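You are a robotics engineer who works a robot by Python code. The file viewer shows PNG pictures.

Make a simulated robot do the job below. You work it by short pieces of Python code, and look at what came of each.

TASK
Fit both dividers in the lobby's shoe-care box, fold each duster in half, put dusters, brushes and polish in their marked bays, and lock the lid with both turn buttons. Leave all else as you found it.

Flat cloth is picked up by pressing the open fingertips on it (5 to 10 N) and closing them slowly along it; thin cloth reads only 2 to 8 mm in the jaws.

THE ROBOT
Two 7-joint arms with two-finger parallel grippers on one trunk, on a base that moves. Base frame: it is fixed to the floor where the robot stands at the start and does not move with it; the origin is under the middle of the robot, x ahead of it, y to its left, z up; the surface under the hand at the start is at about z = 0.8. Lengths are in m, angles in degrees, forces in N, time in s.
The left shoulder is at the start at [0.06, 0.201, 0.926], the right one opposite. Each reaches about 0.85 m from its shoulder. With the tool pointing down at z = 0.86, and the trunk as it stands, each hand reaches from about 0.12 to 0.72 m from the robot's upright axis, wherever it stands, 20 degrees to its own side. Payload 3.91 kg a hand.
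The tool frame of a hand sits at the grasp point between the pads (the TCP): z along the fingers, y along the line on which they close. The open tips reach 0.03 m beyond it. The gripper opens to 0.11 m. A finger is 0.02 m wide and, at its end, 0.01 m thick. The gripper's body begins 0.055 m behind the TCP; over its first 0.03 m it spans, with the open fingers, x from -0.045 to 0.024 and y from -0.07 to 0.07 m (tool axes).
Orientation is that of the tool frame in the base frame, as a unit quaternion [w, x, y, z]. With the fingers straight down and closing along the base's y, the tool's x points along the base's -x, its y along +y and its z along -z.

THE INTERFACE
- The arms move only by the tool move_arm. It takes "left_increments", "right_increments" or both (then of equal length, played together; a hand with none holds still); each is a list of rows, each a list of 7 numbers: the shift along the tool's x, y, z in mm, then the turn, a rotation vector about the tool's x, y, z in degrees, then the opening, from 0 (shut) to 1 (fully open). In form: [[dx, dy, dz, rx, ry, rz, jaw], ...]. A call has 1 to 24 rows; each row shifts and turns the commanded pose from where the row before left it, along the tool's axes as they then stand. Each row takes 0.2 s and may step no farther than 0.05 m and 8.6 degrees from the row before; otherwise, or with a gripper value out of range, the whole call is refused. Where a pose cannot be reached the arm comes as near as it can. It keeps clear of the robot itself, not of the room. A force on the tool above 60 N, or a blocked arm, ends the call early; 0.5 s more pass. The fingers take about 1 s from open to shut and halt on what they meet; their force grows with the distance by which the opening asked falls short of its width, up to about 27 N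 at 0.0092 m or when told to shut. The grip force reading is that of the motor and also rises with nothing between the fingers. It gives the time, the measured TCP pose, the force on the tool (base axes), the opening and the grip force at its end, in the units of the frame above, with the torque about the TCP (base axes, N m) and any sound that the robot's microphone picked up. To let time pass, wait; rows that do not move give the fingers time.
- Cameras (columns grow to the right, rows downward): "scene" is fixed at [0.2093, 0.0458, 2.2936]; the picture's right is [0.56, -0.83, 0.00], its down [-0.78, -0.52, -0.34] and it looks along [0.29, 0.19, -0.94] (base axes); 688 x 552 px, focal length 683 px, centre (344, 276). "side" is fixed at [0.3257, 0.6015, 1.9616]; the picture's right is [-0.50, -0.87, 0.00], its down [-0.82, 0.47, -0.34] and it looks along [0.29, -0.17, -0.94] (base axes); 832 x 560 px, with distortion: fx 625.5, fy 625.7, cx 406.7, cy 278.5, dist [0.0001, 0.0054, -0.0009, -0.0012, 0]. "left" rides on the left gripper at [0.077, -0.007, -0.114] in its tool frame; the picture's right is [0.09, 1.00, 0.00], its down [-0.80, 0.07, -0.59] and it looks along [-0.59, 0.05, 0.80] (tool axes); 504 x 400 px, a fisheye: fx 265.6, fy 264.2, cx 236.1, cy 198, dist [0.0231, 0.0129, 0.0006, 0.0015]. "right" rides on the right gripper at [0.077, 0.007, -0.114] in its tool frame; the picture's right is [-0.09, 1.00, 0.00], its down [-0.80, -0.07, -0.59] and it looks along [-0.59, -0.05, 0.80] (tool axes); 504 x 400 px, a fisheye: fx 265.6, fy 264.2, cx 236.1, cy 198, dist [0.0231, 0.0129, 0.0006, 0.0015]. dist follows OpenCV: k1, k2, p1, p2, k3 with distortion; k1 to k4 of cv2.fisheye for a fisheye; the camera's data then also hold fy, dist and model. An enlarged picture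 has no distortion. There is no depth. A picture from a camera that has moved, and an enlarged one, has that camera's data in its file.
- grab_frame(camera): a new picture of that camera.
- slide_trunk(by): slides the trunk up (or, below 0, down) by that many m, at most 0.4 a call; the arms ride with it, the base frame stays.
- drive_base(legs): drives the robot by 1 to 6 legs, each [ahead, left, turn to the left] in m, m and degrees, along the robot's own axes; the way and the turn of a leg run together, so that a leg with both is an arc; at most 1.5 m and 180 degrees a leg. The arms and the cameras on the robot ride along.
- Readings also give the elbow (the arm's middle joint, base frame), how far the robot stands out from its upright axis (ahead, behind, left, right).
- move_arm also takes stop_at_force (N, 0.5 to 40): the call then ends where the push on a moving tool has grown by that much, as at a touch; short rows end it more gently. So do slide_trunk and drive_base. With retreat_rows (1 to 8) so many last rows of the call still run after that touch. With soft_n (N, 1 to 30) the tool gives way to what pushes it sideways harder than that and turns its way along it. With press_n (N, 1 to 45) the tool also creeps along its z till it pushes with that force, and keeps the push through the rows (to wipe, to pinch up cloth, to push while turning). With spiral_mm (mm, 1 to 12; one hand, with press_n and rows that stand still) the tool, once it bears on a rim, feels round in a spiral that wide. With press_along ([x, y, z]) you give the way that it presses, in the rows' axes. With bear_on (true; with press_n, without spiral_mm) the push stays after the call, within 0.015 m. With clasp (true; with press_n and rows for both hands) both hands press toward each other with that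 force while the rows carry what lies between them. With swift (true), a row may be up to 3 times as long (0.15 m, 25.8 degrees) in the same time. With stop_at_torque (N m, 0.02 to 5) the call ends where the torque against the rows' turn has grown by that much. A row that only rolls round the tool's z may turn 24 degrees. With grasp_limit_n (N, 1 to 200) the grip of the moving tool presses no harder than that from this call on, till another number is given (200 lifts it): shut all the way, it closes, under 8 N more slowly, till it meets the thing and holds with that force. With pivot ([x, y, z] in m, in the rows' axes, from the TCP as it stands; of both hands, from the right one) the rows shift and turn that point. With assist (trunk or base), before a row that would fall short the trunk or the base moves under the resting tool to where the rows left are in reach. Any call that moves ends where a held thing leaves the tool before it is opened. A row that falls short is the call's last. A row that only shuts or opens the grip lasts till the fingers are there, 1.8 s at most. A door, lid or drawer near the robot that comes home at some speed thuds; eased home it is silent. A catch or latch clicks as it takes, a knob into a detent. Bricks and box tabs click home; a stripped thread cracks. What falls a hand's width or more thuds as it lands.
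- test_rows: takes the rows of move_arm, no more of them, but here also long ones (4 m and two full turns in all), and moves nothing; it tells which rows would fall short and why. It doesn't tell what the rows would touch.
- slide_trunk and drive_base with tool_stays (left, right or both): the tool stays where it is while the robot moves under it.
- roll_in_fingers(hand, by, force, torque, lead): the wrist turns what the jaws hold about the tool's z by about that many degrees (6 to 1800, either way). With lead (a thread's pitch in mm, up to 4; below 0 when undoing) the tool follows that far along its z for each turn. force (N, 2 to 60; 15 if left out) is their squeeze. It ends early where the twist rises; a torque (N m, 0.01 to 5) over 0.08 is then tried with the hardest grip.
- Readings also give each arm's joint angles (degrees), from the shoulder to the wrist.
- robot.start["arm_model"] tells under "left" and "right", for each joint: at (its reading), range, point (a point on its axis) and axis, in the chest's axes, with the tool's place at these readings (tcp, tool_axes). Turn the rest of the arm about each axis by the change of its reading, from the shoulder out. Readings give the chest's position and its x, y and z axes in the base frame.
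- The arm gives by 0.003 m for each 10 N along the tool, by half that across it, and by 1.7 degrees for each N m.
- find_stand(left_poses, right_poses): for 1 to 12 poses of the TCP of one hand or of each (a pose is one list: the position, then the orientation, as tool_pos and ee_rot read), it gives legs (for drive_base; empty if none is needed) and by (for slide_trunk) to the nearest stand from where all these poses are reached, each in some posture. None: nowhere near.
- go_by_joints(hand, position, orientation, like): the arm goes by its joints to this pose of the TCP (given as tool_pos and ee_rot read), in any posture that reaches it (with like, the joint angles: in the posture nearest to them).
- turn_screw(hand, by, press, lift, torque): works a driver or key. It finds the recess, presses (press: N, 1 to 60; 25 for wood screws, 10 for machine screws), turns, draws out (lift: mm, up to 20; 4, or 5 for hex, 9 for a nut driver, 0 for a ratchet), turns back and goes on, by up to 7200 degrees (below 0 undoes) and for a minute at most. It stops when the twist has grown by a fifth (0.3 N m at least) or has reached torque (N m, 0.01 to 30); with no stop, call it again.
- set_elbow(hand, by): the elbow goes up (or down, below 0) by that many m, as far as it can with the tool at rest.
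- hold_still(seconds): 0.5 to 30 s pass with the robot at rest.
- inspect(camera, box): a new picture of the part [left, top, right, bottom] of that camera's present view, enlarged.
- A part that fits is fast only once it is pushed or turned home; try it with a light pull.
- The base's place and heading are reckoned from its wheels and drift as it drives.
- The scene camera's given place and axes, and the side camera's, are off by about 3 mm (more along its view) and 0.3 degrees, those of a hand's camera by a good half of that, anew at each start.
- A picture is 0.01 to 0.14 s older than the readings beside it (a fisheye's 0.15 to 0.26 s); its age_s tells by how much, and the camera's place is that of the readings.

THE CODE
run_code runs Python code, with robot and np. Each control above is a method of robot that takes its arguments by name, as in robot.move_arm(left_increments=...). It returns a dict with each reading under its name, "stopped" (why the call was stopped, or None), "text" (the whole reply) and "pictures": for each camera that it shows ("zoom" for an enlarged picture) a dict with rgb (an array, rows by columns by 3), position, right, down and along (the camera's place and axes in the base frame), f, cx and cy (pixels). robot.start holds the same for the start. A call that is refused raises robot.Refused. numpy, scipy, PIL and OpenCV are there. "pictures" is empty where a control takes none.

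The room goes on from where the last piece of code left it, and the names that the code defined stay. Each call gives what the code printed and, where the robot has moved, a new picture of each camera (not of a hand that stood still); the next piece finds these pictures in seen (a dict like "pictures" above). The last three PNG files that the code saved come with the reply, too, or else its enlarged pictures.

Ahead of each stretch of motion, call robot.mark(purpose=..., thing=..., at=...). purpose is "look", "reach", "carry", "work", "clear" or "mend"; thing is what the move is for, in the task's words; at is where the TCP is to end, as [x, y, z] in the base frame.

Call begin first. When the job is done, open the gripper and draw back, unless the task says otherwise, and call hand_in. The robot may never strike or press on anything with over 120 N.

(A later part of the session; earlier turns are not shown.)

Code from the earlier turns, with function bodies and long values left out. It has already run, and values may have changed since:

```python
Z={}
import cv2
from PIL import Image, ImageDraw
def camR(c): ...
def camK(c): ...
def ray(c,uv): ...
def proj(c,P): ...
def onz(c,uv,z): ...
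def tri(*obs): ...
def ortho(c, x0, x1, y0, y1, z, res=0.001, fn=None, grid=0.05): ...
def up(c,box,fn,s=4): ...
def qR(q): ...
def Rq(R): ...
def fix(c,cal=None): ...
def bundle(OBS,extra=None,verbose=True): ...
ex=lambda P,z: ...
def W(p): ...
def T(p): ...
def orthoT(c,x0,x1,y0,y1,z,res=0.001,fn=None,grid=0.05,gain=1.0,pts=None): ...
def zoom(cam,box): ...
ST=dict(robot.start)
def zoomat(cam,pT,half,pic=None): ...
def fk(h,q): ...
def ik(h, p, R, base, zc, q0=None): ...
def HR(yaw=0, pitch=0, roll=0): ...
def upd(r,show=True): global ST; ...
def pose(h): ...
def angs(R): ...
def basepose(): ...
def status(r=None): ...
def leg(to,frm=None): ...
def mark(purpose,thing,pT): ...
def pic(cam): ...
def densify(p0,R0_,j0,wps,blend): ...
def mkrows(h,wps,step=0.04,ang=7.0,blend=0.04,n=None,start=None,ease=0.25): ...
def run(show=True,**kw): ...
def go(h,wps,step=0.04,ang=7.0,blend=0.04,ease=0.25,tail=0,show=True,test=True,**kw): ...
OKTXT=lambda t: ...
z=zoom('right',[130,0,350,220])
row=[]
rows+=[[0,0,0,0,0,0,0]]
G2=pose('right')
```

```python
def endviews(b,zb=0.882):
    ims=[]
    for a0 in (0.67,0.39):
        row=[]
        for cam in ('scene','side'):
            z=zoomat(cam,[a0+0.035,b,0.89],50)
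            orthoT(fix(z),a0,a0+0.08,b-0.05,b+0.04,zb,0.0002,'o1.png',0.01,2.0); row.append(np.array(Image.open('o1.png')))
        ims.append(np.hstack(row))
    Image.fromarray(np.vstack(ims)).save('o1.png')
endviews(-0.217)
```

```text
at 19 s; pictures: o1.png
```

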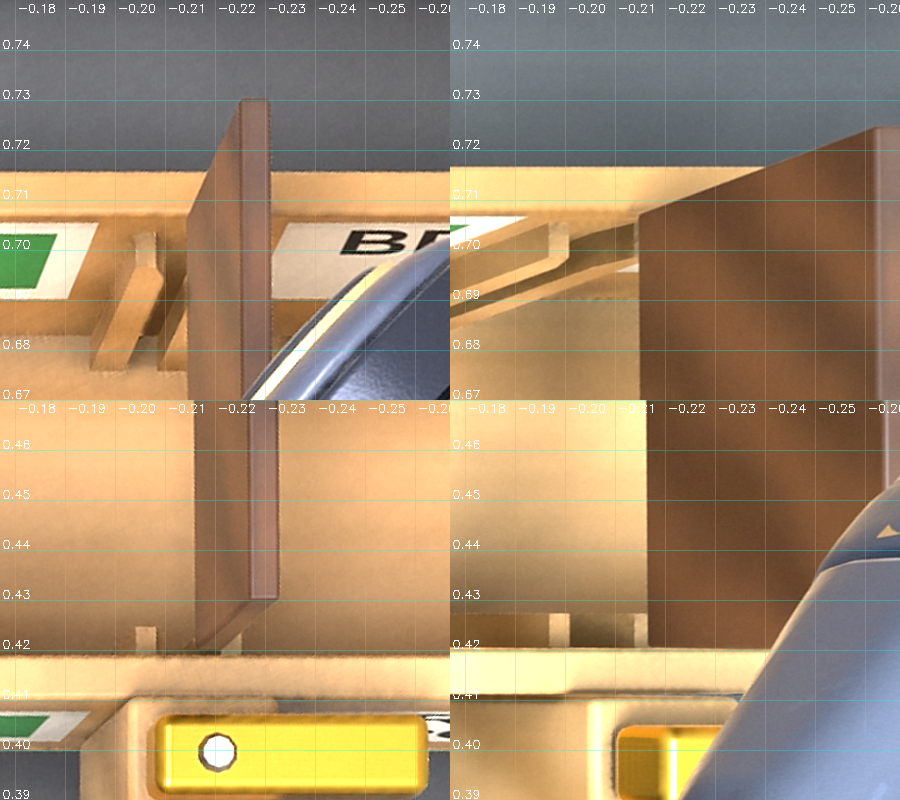

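```python
p,R=pose('right')
mark('work','divider',(p[0]+0.0006,p[1]+0.002,0.868))
Rn=HR(0.1,-0.1,0)
r=go('right',[(p+[0.0006,0.002,-0.002],Rn),((p[0]+0.0006,p[1]+0.002,0.864),)],step=0.008,blend=0.001,ease=0,stop_at_force=6)
```

```text
t 22.9 stopped: stopped in row 11 (right hand): the force on the tool changed by as much as was asked; the commanded pose now lies on the row's line, as far along as the tool got base [0.1415 0.3639 0.    ] chest z 0.925 out [0.47, 0.29, 0.38, 0.63]
  left [0.4194 0.4127 0.9996] [-10.2  -0.2   0.2] F [-0.1 -0.1  0.1] M [ 0.01 -0.02  0.  ] w 0.1101 gf 0.1 q [-10.   8.  41. 108. -18.  83.  46.] el [0.2459 0.6708 1.243 ]
  right [ 0.5625 -0.2156  0.8659] [-0.1 -0.2  0. ] F [-1.  -1.5  1.1] M [-0.02  0.03  0.03] w 0.0054 gf 27.1 q [ 26.  30. -24.  68.  -3.  70. -44.] el [ 0.3522 -0.0081  1.177 ]
  > right joints allow a turn about the tool's z of: [250.0, -140.0]
  > stopped in row 11 (right hand): the force on the tool changed by as much as was asked; the commanded pose now lies on the row's line, as far along as the tool got
at 23 s; pictures: scene, right, side
```

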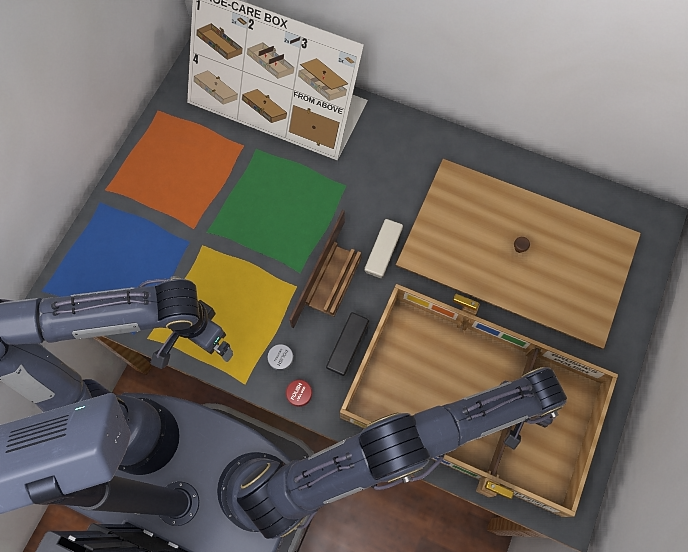

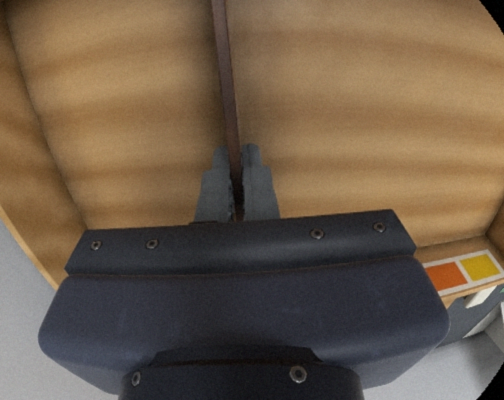

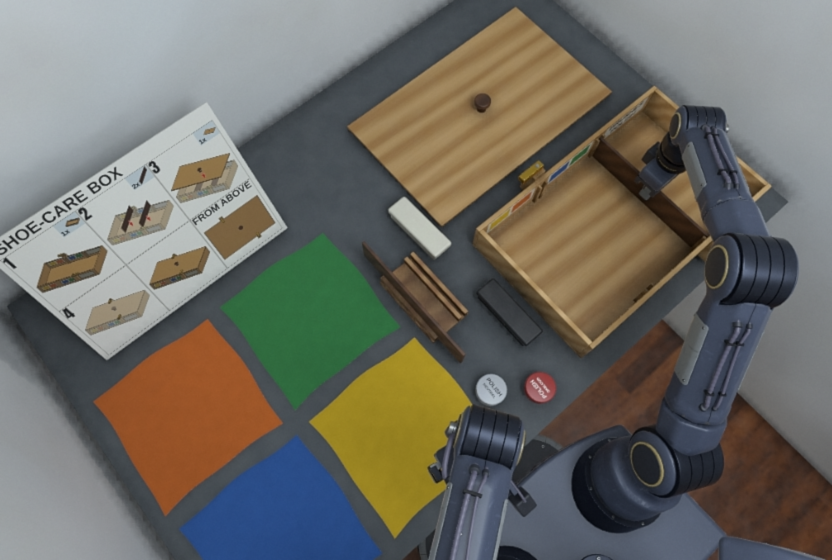

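```python
mark('work','divider',pose('right')[0])
r=run(right_increments=[[0,0,0,0,0,0,0]]*4,press_n=15)
endviews(-0.217,0.868)
```

```text
t 23.8 stopped: None base [0.1415 0.3638 0.    ] chest z 0.9253 out [0.47, 0.29, 0.38, 0.63]
  left [0.4192 0.4133 0.9995] [-10.2  -0.1   0. ] F [-0.1 -0.1  0.2] M [ 0.02 -0.02  0.  ] w 0.1101 gf 0.0 q [-10.   8.  41. 108. -18.  83.  46.] el [0.2469 0.6707 1.243 ]
  right [ 0.5625 -0.2155  0.8658] [-0.1 -0.2 -0.1] F [-0.9 -3.  15.1] M [0.04 0.19 0.04] w 0.0054 gf 27.0 q [ 26.  30. -24.  68.  -3.  70. -44.] el [ 0.3532 -0.0083  1.177 ]
  > right joints allow a turn about the tool's z of: [250.0, -140.0]
at 24 s; pictures: scene, side, o1.png
```

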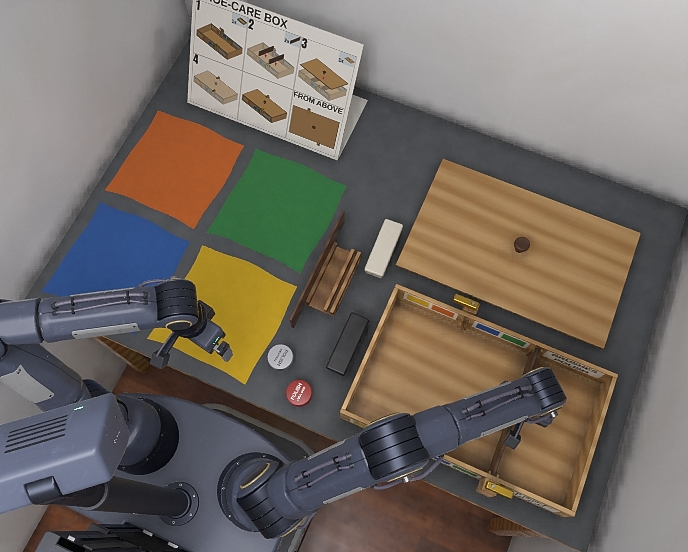

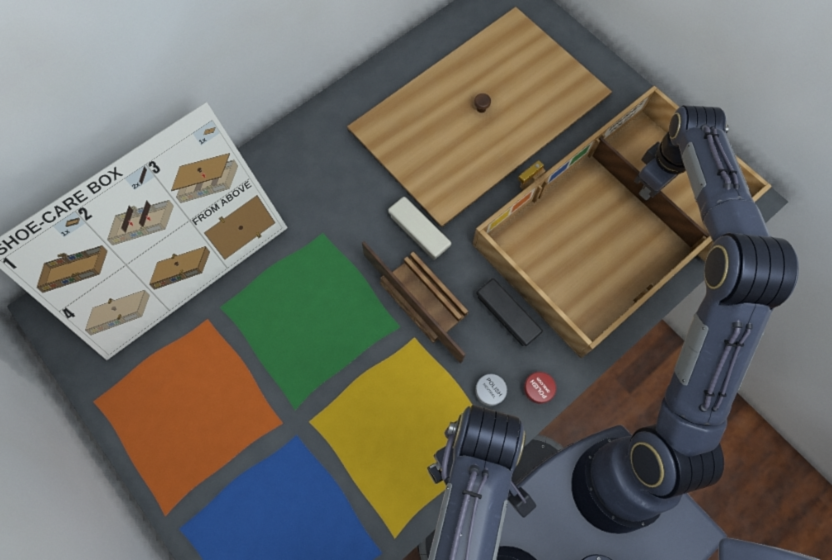

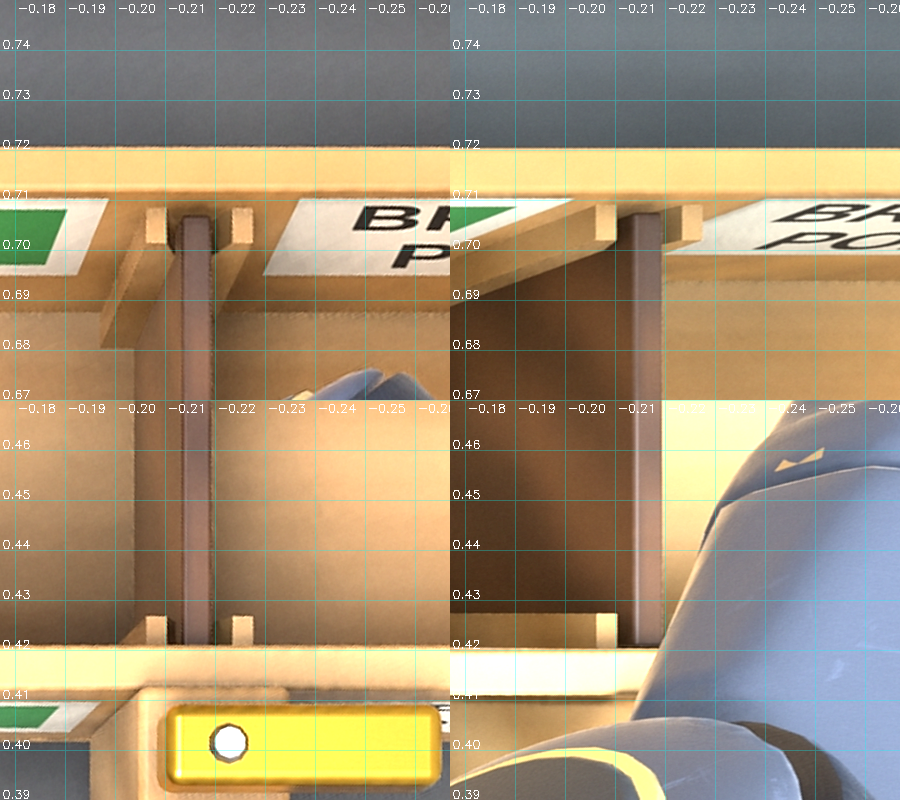

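```python
p,R=pose('right')
mark('clear','divider',(p[0],p[1],0.96))
r=run(right_increments=[[0,0,0,0,0,0,0.27]],show=False)
mark('reach','divider',(0.693,0.2943,0.868))
r=go('right',[((p[0],p[1],0.965),HR(),0.3),((0.693,0.2943,0.965),HR(),0.3),((0.693,0.2943,0.868),HR(),0.27)],blend=0.045)
cr=pic('right'); z=zoom('right',[130,0,350,220])
orthoT(fix(z),0.60,0.74,0.25,0.34,0.869,0.0003,'o1.png',0.01,1.8);
```

```text
t 30.2 stopped: None base [0.1415 0.3638 0.    ] chest z 0.9251 out [0.6, 0.29, 0.38, 0.29]
  left [0.4195 0.4138 0.9995] [-10.2  -0.2   0. ] F [ 0.1 -0.1  0. ] M [0.01 0.01 0.  ] w 0.1101 gf 0.1 q [-10.   8.  41. 108. -18.  83.  46.] el [0.2459 0.6708 1.243 ]
  right [0.6931 0.2962 0.8608] [-0.1  0.4  0.1] F [ 0.1  0.3 -0.1] M [-0.04  0.01  0.01] w 0.0294 gf 0.0 q [-26.  46. -10.  72. -12.  68.  24.] el [0.423  0.1803 1.18  ]
  > right joints allow a turn about the tool's z of: [170.0, -220.0]
at 30 s; pictures: scene, right, side, o1.png
```

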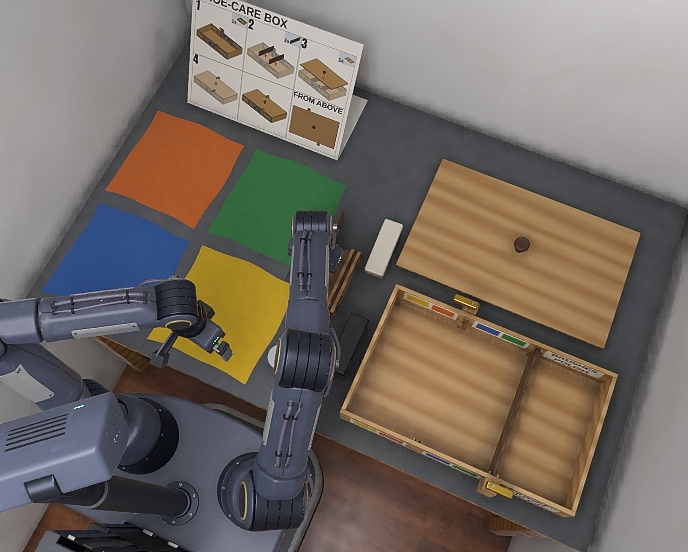

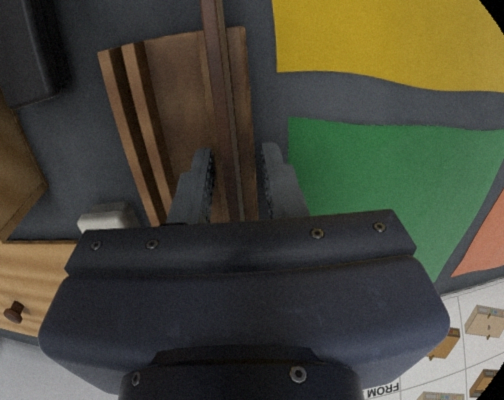

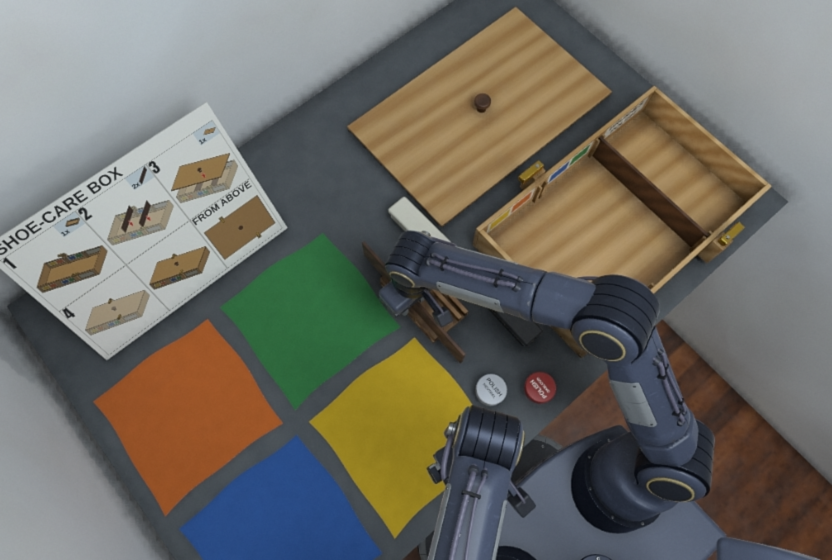

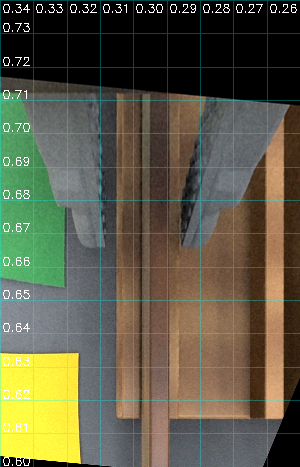

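```python
mark('reach','divider',(0.693,0.2938,0.862))
rows=mkrows('right',[((0.693,0.2938,0.862),HR(0.2,-0.1,0),0.18)],n=1,ease=0)+[[0,0,0,0,0,0,0]]
r=run(right_increments=rows)
G1=pose('right')
mark('carry','divider',(0.5632,-0.0525,0.86))
r=go('right',[((G1[0][0],G1[0][1],0.98),G1[1]),((0.5635,-0.0525,0.98),HR(0.0,-0.1,0)),((0.5635,-0.0525,G1[0][2]+0.076),)],blend=0.05)
endviews(-0.053)
```

```text
t 30.9 stopped: None base [0.1415 0.3638 0.    ] chest z 0.9251 out [0.6, 0.29, 0.38, 0.29]
  left [0.4196 0.4139 0.9995] [-10.2  -0.2   0. ] F [-0.  -0.1  0.1] M [ 0.01 -0.    0.  ] w 0.1101 gf 0.0 q [-10.   8.  41. 108. -18.  83.  46.] el [0.2459 0.6708 1.243 ]
  right [0.6928 0.2937 0.8618] [ 0.4 -0.2 -0.1] F [0.1 0.2 0. ] M [-0.04  0.03  0.  ] w 0.0054 gf 27.3 q [-25.  46. -10.  72. -13.  69.  23.] el [0.4239 0.1791 1.18  ]
  > right joints allow a turn about the tool's z of: [170.0, -220.0]
t 35.1 stopped: None base [0.1415 0.3638 0.    ] chest z 0.9251 out [0.47, 0.29, 0.38, 0.47]
  left [0.4195 0.413  0.9996] [-10.2  -0.2   0.2] F [0.  0.2 0. ] M [-0.02 -0.01  0.  ] w 0.1101 gf 0.0 q [-10.   8.  41. 108. -18.  83.  46.] el [0.2459 0.6708 1.243 ]
  right [ 0.563  -0.0516  0.9382] [ 0.  -0.1  0. ] F [ 0.3 -0.1 -0.2] M [-0.    0.04  0.  ] w 0.0054 gf 26.4 q [  2.  13. -21.  87. -14.  73. -19.] el [0.2785 0.0449 1.234 ]
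  > right joints allow a turn about the tool's z of: [250.0, -160.0]
at 35 s; pictures: scene, right, side, o1.png
```

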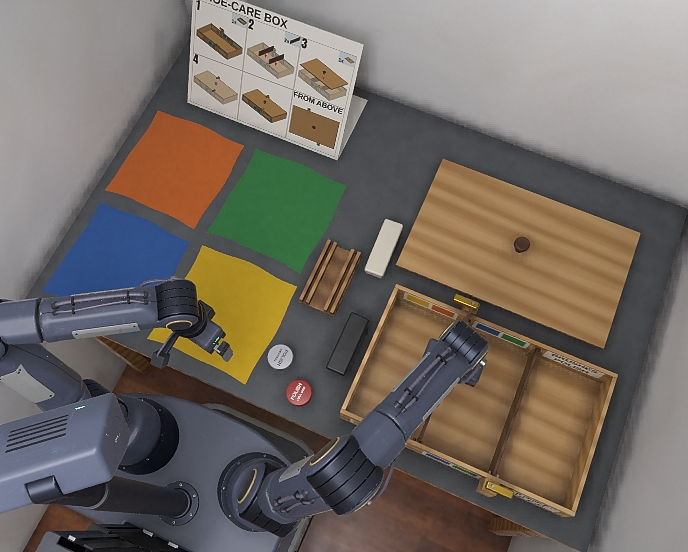

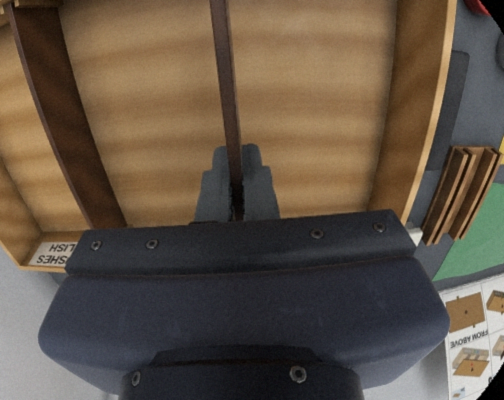

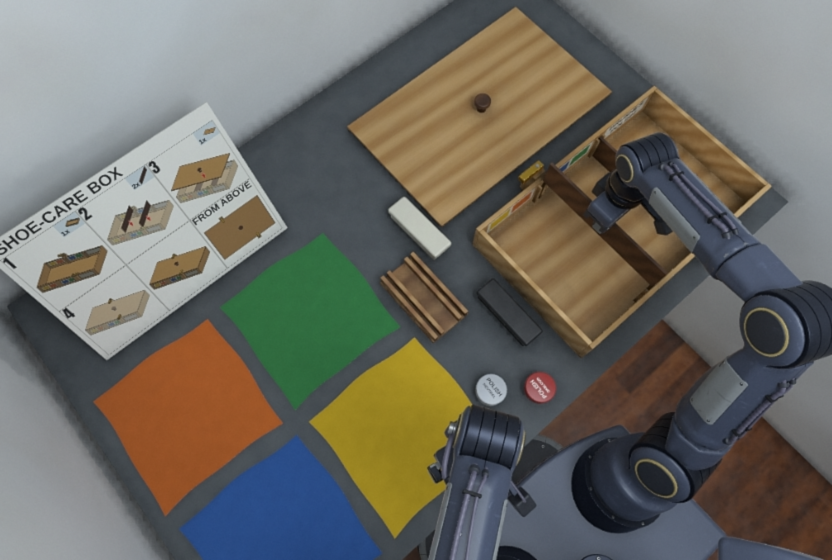

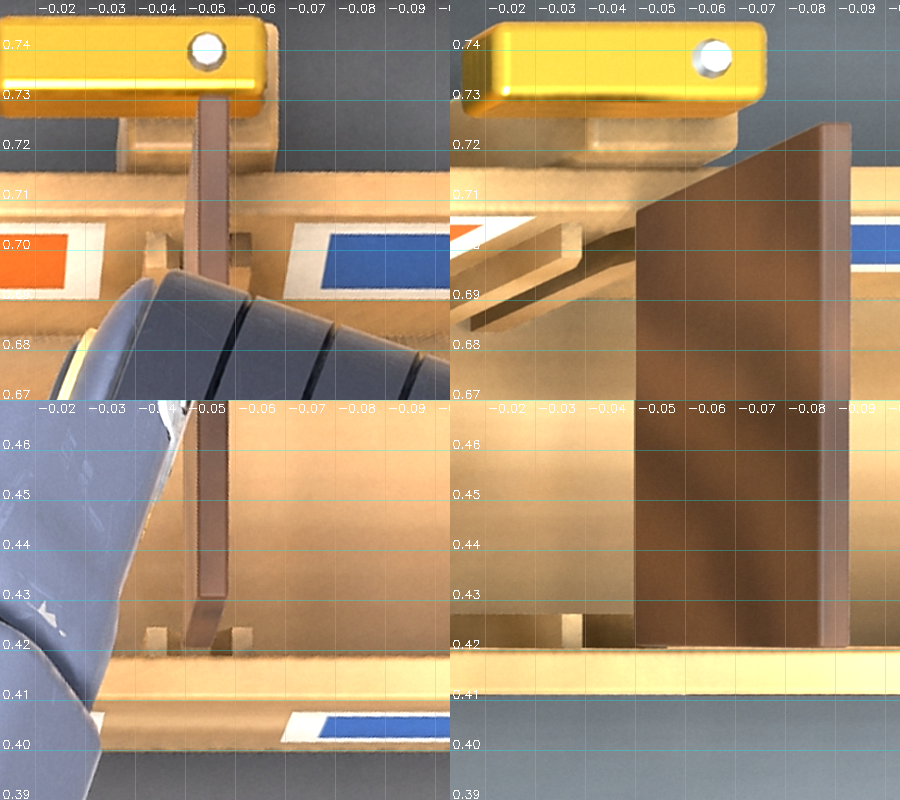

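```python
p,R=pose('right')
mark('work','divider',(p[0],p[1],0.859))
r=go('right',[((p[0]-0.0002,p[1]-0.0002,0.853),)],step=0.008,blend=0.001,ease=0,stop_at_force=10)
endviews(-0.053,0.868)
```

```text
t 39.3 stopped: stopped in row 11 (right hand): the force on the tool changed by as much as was asked; the commanded pose now lies on the row's line, as far along as the tool got base [0.1415 0.3638 0.    ] chest z 0.925 out [0.47, 0.29, 0.38, 0.47]
  left [0.4196 0.4129 0.9996] [-10.2  -0.2   0.2] F [ 0.1 -0.   0.3] M [0.   0.01 0.  ] w 0.1101 gf 0.1 q [-10.   8.  41. 108. -18.  83.  46.] el [0.2459 0.6708 1.242 ]
  right [ 0.5631 -0.0524  0.8598] [ 0.  -0.1  0. ] F [ 1.1 -1.8  0.5] M [ 0.01  0.06 -0.02] w 0.0054 gf 26.7 q [  6.  18. -22.  95. -13.  60. -20.] el [0.3092 0.0404 1.223 ]
  > right joints allow a turn about the tool's z of: [250.0, -160.0]
  > stopped in row 11 (right hand): the force on the tool changed by as much as was asked; the commanded pose now lies on the row's line, as far along as the tool got
at 39 s; pictures: scene, right, side, o1.png
```

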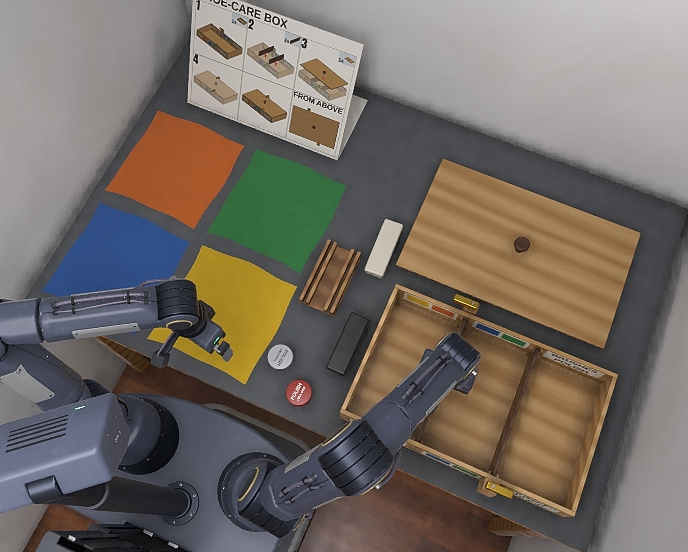

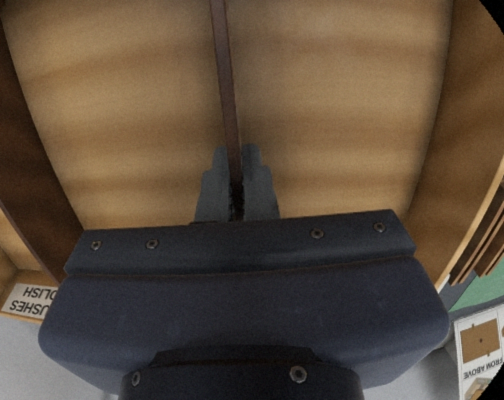

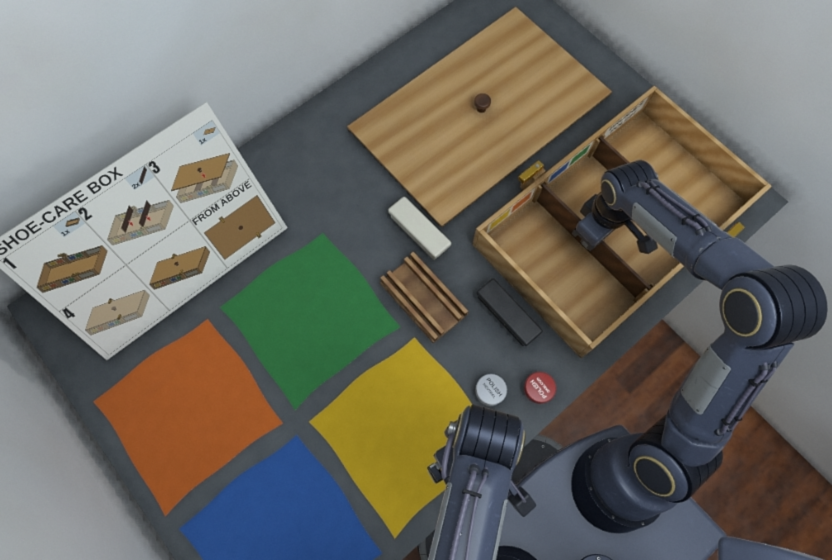

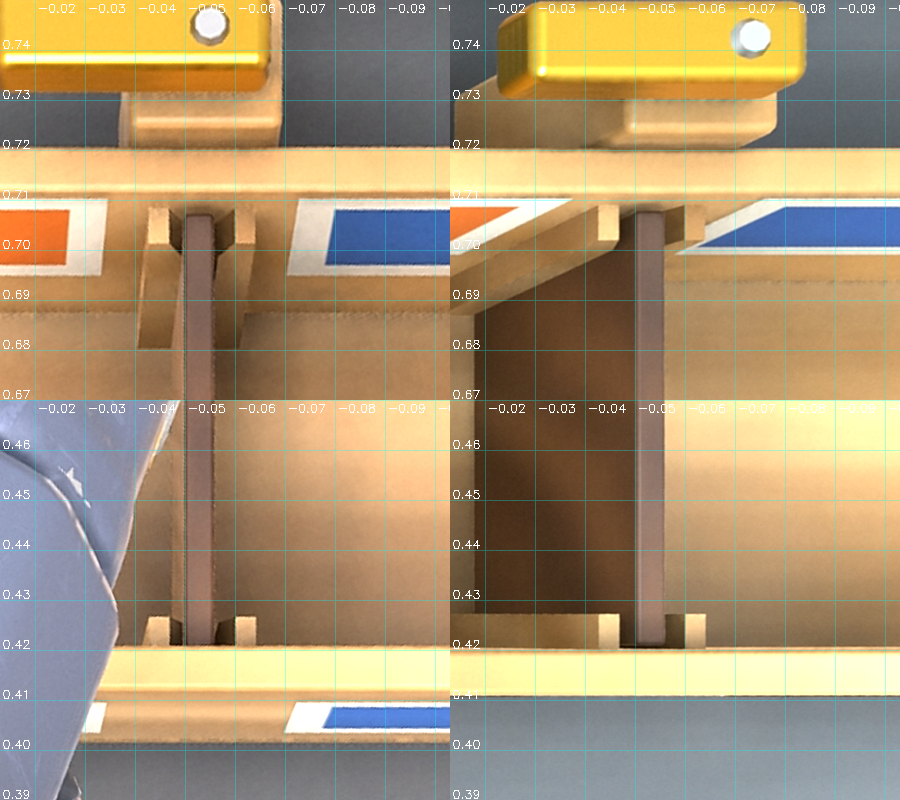

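```python
def cmask(im,col):
    hsv=cv2.cvtColor(im,cv2.COLOR_RGB2HSV); H,S,V=[hsv[...,i].astype(int) for i in range(3)]
    m={'yellow':(H>=21)&(H<=32)&(S>150),'orange':(H>=4)&(H<=14)&(S>140)&(V>70),'green':(H>=55)&(H<=80)&(S>90),'blue':(H>=103)&(H<=116)&(S>125)}[col]
    return m.astype(np.uint8)
def cloth(col,c,box,z=0.802,res=0.001):
    im=orthoT(fix(c),*box,z,res); m=cv2.morphologyEx(cmask(im,col),cv2.MORPH_OPEN,np.ones((3,3)))
    n,lab,st,_=cv2.connectedComponentsWithStats(m); k=1+np.argmax(st[1:,4]); r,cc=np.nonzero(lab==k)
    P=np.c_[box[1]-r*res,box[3]-cc*res]; rect=cv2.minAreaRect((P*1000).astype(np.float32))
    return dict(center=P.mean(0),area=len(P)*res*res,a=(P[:,0].min(),P[:,0].max()),b=(P[:,1].min(),P[:,1].max()),rect=np.round(np.r_[rect[0],rect[1],rect[2]],1))
for cam in('scene','side'):
    c=pic(cam)
    for col in('yellow','blue','green','orange'): print(cam,col,cloth(col,c,(0.37,0.97,0.31,0.89)))
z=zoom('left',[160,60,300,170])
z=zoom('scene',[140,270,250,375])
z=zoom('side',[420,390,550,530])
```

```text
scene yellow {'center': array([0.5472, 0.4328]), 'area': 0.043311, 'a': (np.float64(0.3959999999999999), np.float64(0.653)), 'b': (np.float64(0.32799999999999996), np.float64(0.577)), 'rect': array([524.5, 452.5, 249. , 257. ,  90. ])}
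scene blue {'center': array([0.5491, 0.7533]), 'area': 0.046829, 'a': (np.float64(0.3989999999999999), np.float64(0.6539999999999999)), 'b': (np.float64(0.608), np.float64(0.865)), 'rect': array([525. , 735.4, 253.2, 258.3,  88.6])}
scene green {'center': array([0.8109, 0.4554]), 'area': 0.06135, 'a': (np.float64(0.681), np.float64(0.939)), 'b': (np.float64(0.32699999999999996), np.float64(0.585)), 'rect': array([810.1, 454.2, 253.5, 258.5,  88.1])}
scene orange {'center': array([0.8109, 0.7357]), 'area': 0.061220000000000004, 'a': (np.float64(0.681), np.float64(0.939)), 'b': (np.float64(0.607), np.float64(0.865)), 'rect': array([810.1, 734.5, 254. , 257.7,  88.3])}
side yellow {'center': array([0.5423, 0.4657]), 'area': 0.05173900000000001, 'a': (np.float64(0.4009999999999999), np.float64(0.655)), 'b': (np.float64(0.32799999999999996), np.float64(0.5840000000000001)), 'rect': array([528., 456., 256., 254.,  90.])}
side blue {'center': array([0.5567, 0.7102]), 'area': 0.042127000000000005, 'a': (np.float64(0.3949999999999999), np.float64(0.6559999999999999)), 'b': (np.float64(0.607), np.float64(0.859)), 'rect': array([525.5, 733. , 252. , 261. ,  90. ])}
side green {'center': array([0.8119, 0.4553]), 'area': 0.062121, 'a': (np.float64(0.681), np.float64(0.941)), 'b': (np.float64(0.32599999999999996), np.float64(0.585)), 'rect': array([811.2, 454. , 255. , 259.9,  88.3])}
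side orange {'center': array([0.8117, 0.7353]), 'area': 0.061316, 'a': (np.float64(0.6819999999999999), np.float64(0.94)), 'b': (np.float64(0.607), np.float64(0.865)), 'rect': array([811.3, 734.4, 254.1, 257.9,  88.3])}
at 39 s; pictures: 086_zoom.png, 087_zoom.png, 088_zoom.png
```

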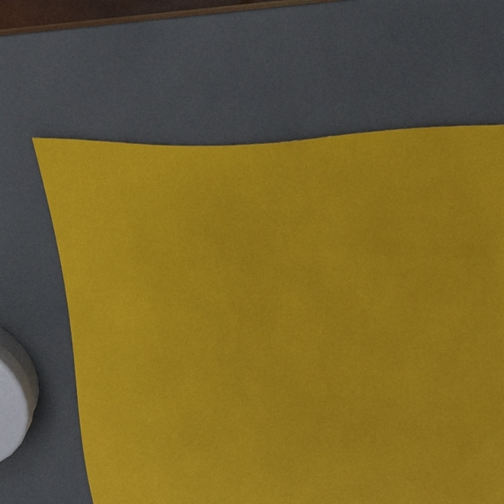

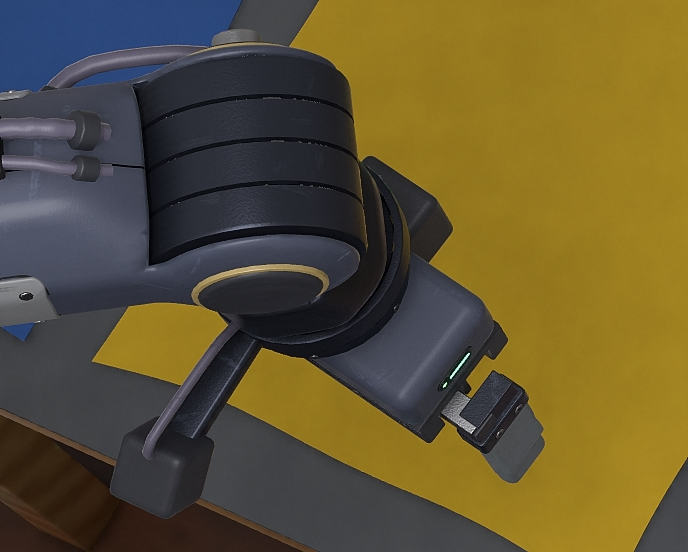

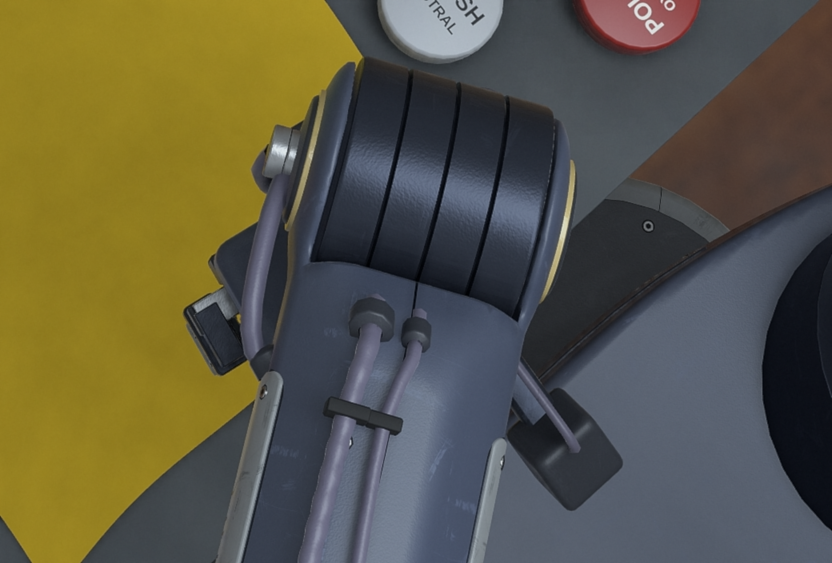

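```python
def rows2(wl,wr,step=0.04,ang=7.0,blend=0.04,ease=0.25,sl=None,sr=None):
    n=max(len(mkrows('left',wl,step,ang,blend,ease=ease,start=sl)),len(mkrows('right',wr,step,ang,blend,ease=ease,start=sr)))
    return mkrows('left',wl,step,ang,blend,n=n,ease=ease,start=sl),mkrows('right',wr,step,ang,blend,n=n,ease=ease,start=sr)
def test2(L,R_):
    return robot.test_rows(left_increments=L[:24],right_increments=R_[:24])['text']
def run2(L,R_,test=True,show=True,**kw):
    if test:
        t=test2(L,R_)
        if not OKTXT(t): print('TEST:',t); raise RuntimeError('rows would fall short')
    while L:
        r=run(show and len(L)<=24,left_increments=L[:24],right_increments=R_[:24],**kw); L=L[24:];R_=R_[24:]
        if r['stopped'] and L: status(r); break
    return r
p,R=pose('right')
mark('clear','divider',(p[0],p[1],0.96))
r=run(right_increments=[[0,0,0,0,0,0,0.27]],show=False)
wl=[((0.525,0.546,0.94),HR(90),0.5),((0.525,0.546,0.842),HR(90),0.5)]
wr=[((p[0],p[1],0.965),HR(),0.3),((0.525,0.366,0.945),HR(90),0.5),((0.525,0.366,0.842),HR(90),0.5)]
L,R_=rows2(wl,wr,step=0.045,ang=7.5,blend=0.05); print(len(L),test2(L,R_))
mark('reach','yellow duster',(0.525,0.366,0.83))
r=run2(L,R_)
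```

```text
20 every row is in reach
t 45.2 stopped: None base [0.1415 0.3638 0.    ] chest z 0.9251 out [0.44, 0.29, 0.39, 0.3]
  left [0.524  0.5463 0.843 ] [90.   0.1 -0.1] F [0.3 0.  0.2] M [-0.01  0.04  0.  ] w 0.0552 gf 0.1 q [  2.  17.  15. 116. -30.  55. 121.] el [0.3021 0.6779 1.227 ]
  right [0.5249 0.3658 0.8403] [89.8  0.2 -0. ] F [-0.1  0.1  0.2] M [-0.01  0.    0.  ] w 0.0543 gf 0.0 q [-29.  35.   9. 104. -25.  56. -36.] el [0.3705 0.1542 1.218 ]
  > left joints allow a turn about the tool's z of: [320.0, -60.0]
  > right joints allow a turn about the tool's z of: [280.0, -160.0]
at 45 s; pictures: scene, right, left, side
```

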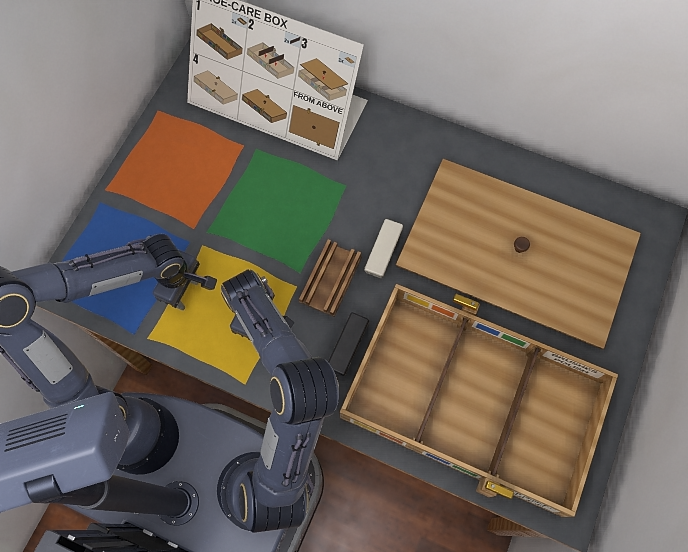

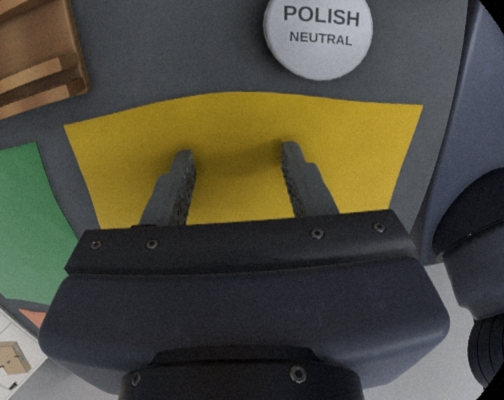

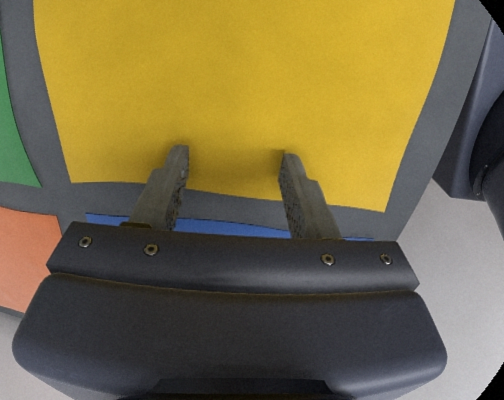

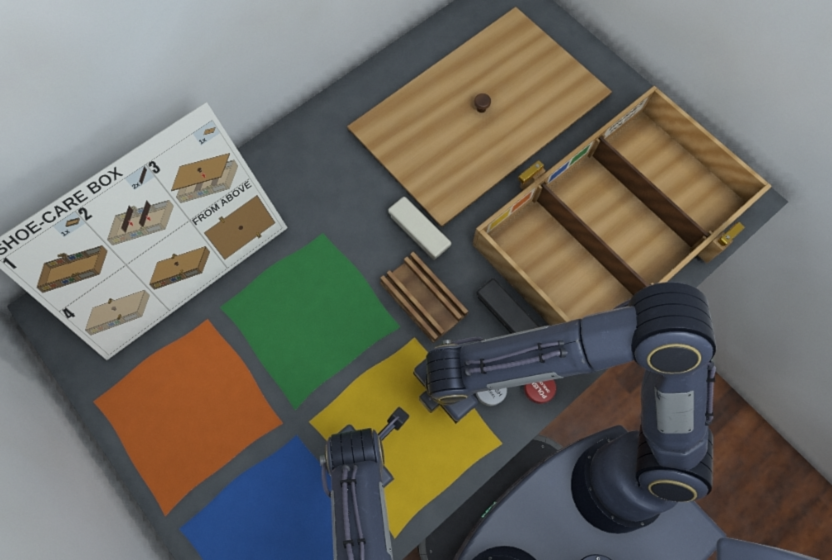

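```python
def handview(box,z=0.802,res=0.0007,fn='o1.png',cams=('left','right'),gain=1.2,grid=0.02):
    row=[]
    for h in cams:
        c=pic(h); orthoT(fix(c),*box,z,res,fn,grid,gain,pts=[pose('left')[0],pose('right')[0]]); row.append(np.array(Image.open(fn)))
    Image.fromarray(np.hstack(row)).save(fn)
handview((0.37,0.68,0.30,0.62))
```

```text
at 45 s; pictures: o1.png
```

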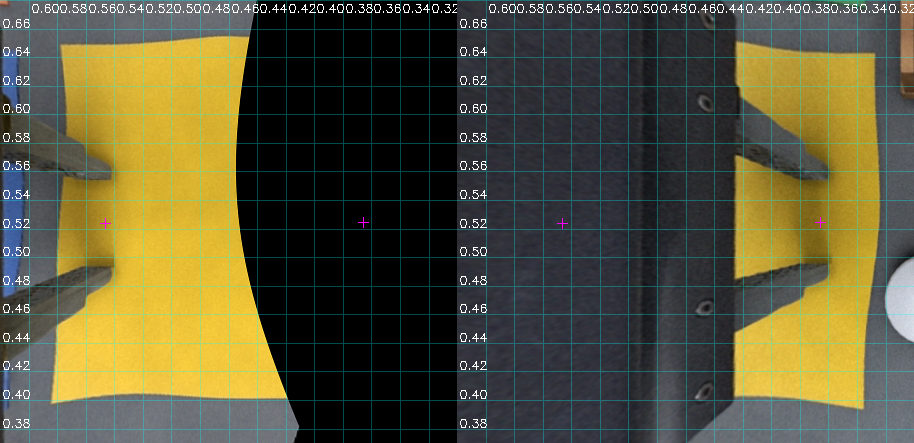

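```python
mark('work','yellow duster',(0.525,0.366,0.83))
rows=[[0,0,2.5,0,0,0,0.5]]*2+[[0,0,0,0,0,0,0.5]]*5+[[0,0,0,0,0,0,float(j)] for j in np.linspace(0.5,0,9)[1:]]+[[0,0,0,0,0,0,0]]*2
r=run(left_increments=rows,right_increments=rows,press_n=7)
```

```text
t 49.9 stopped: None base [0.1415 0.3638 0.    ] chest z 0.9251 out [0.44, 0.29, 0.38, 0.3]
  left [0.525  0.5451 0.8316] [89.8  0.2 -0.1] F [ 0.1 -1.4  6.8] M [-0.04  0.05  0.  ] w 0.0024 gf 17.5 q [  2.  19.  14. 117. -31.  53. 122.] el [0.3111 0.6773 1.224 ]
  right [0.525  0.3661 0.8314] [90.2  0.2 -0.3] F [-0.3 -0.6  7.2] M [0.02 0.08 0.03] w 0.0087 gf 23.0 q [-29.  36.   8. 105. -26.  55. -35.] el [0.3754 0.1584 1.216 ]
  > left joints allow a turn about the tool's z of: [320.0, -60.0]
  > right joints allow a turn about the tool's z of: [280.0, -160.0]
at 50 s; pictures: scene, right, left, side
```

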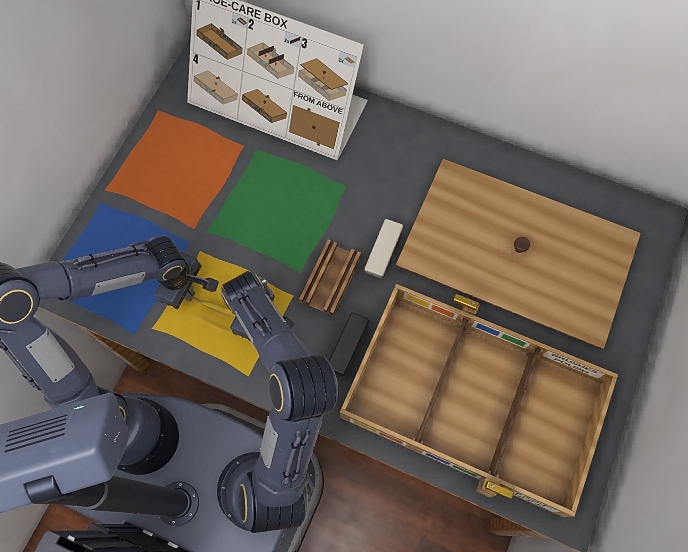

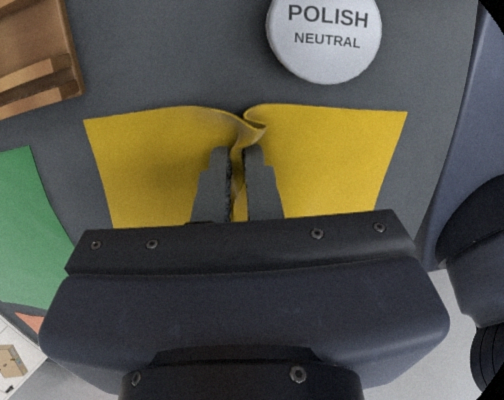

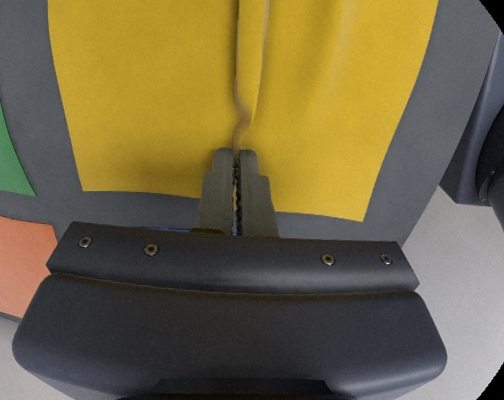

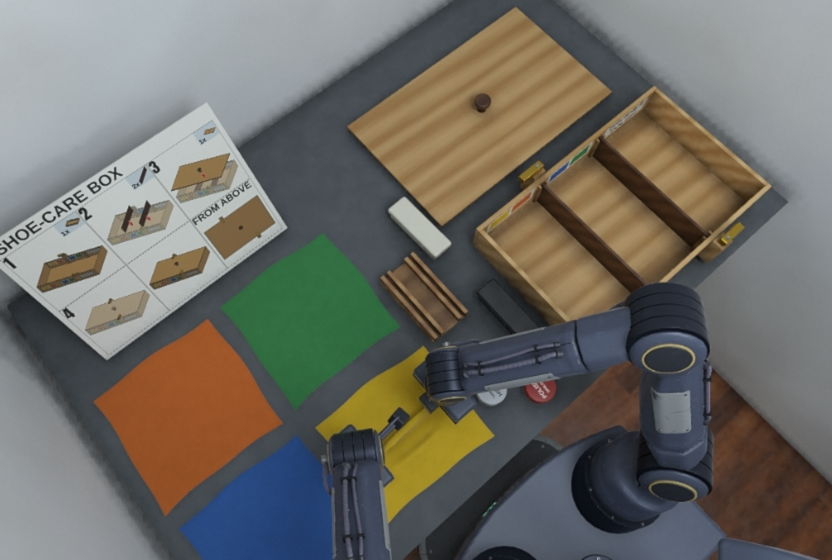

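```python
zoom('right',[170,70,320,220]); zoom('left',[160,20,330,230])
handview((0.37,0.68,0.30,0.62))
```

```text
at 50 s; pictures: o1.png
```

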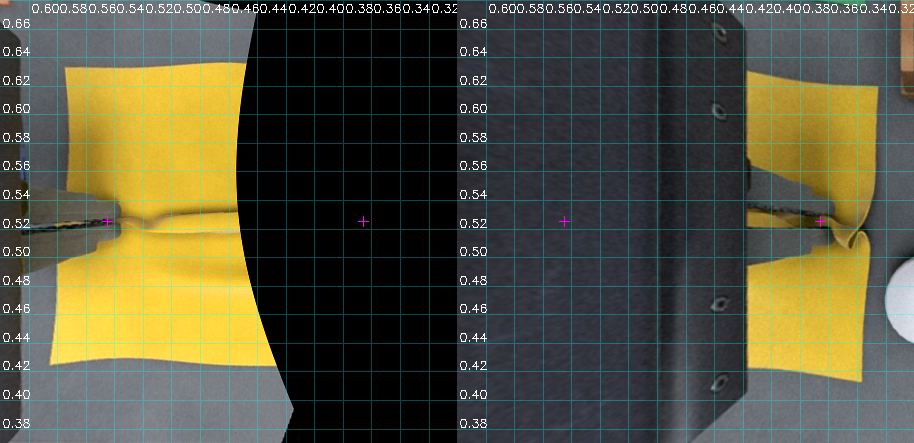

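```python
def cmdpose(h):
    p,R=pose(h); F=T(ST[h+'_contact_force']); fz=F@R[:,2]
    return (p-R[:,2]*fz*0.0004 if fz<-2 else p),R
def both(wrel,**kw):
    # the same relative way for both hands; wrel=[(shift,R or None,jaw or None)]
    sl,sr=cmdpose('left'),cmdpose('right'); pl,pr=pose('left')[0],pose('right')[0]
    opt={k:kw.pop(k) for k in('step','ang','blend','ease') if k in kw}; tail=kw.pop('tail',0)
    L,R_=rows2([(pl+w[0],)+tuple(w[1:]) for w in wrel],[(pr+w[0],)+tuple(w[1:]) for w in wrel],sl=sl,sr=sr,**opt)
    L+=[[0,0,0,0,0,0,L[-1][6]]]*tail; R_+=[[0,0,0,0,0,0,R_[-1][6]]]*tail
    return run2(L,R_,**kw)
mark('work','yellow duster',(0.475,0.366,0.945))
r=both([((0,0,0.06),HR(90)),((-0.05,0,0.113),HR(90))],step=0.018,blend=0.05)
```

```text
t 52.4 stopped: None base [0.1415 0.3638 0.    ] chest z 0.9251 out [0.39, 0.29, 0.39, 0.31]
  left [0.4751 0.5455 0.9448] [90.3 -0.  -0.2] F [ 0.1 -0.2  0.2] M [-0.09  0.01  0.  ] w 0.0024 gf 17.0 q [ -1.   1.  18. 114. -20.  73. 117.] el [0.2067 0.679  1.243 ]
  right [0.4755 0.3658 0.9449] [89.6 -0.1  0.1] F [0.4 0.7 0. ] M [ 0.    0.06 -0.01] w 0.0084 gf 22.2 q [-34.  22.  14. 102. -19.  72. -34.] el [0.3072 0.119  1.244 ]
  > left joints allow a turn about the tool's z of: [290.0, -50.0]
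  > right joints allow a turn about the tool's z of: [220.0, -180.0]
at 52 s; pictures: scene, right, left, side
```

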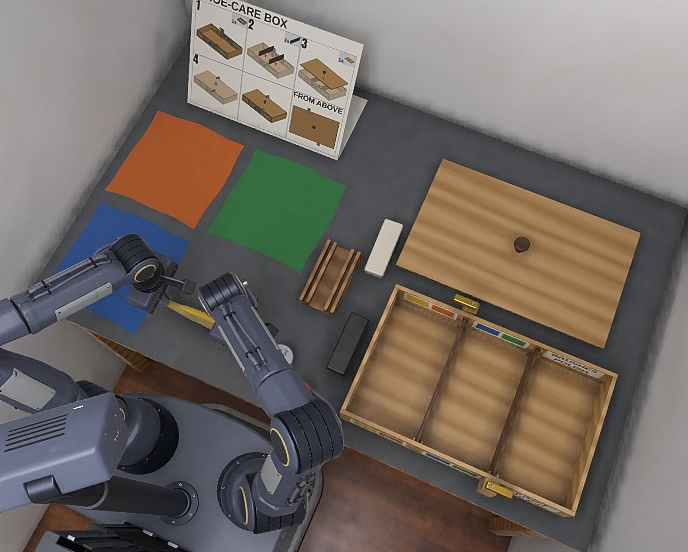

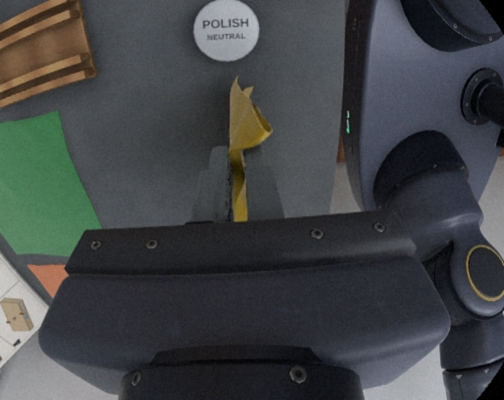

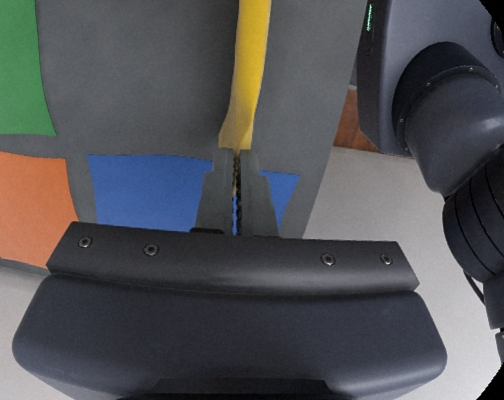

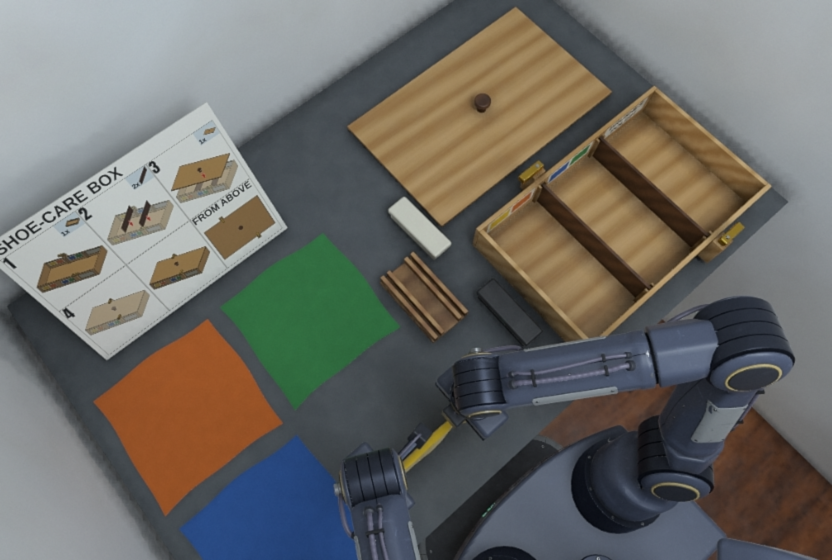

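```python
zoom('right',[180,50,320,190]); zoom('left',[160,0,330,200]); zoom('scene',[140,270,250,360]);
```

```text
at 53 s; pictures: 105_zoom.png, 106_zoom.png, 107_zoom.png
```

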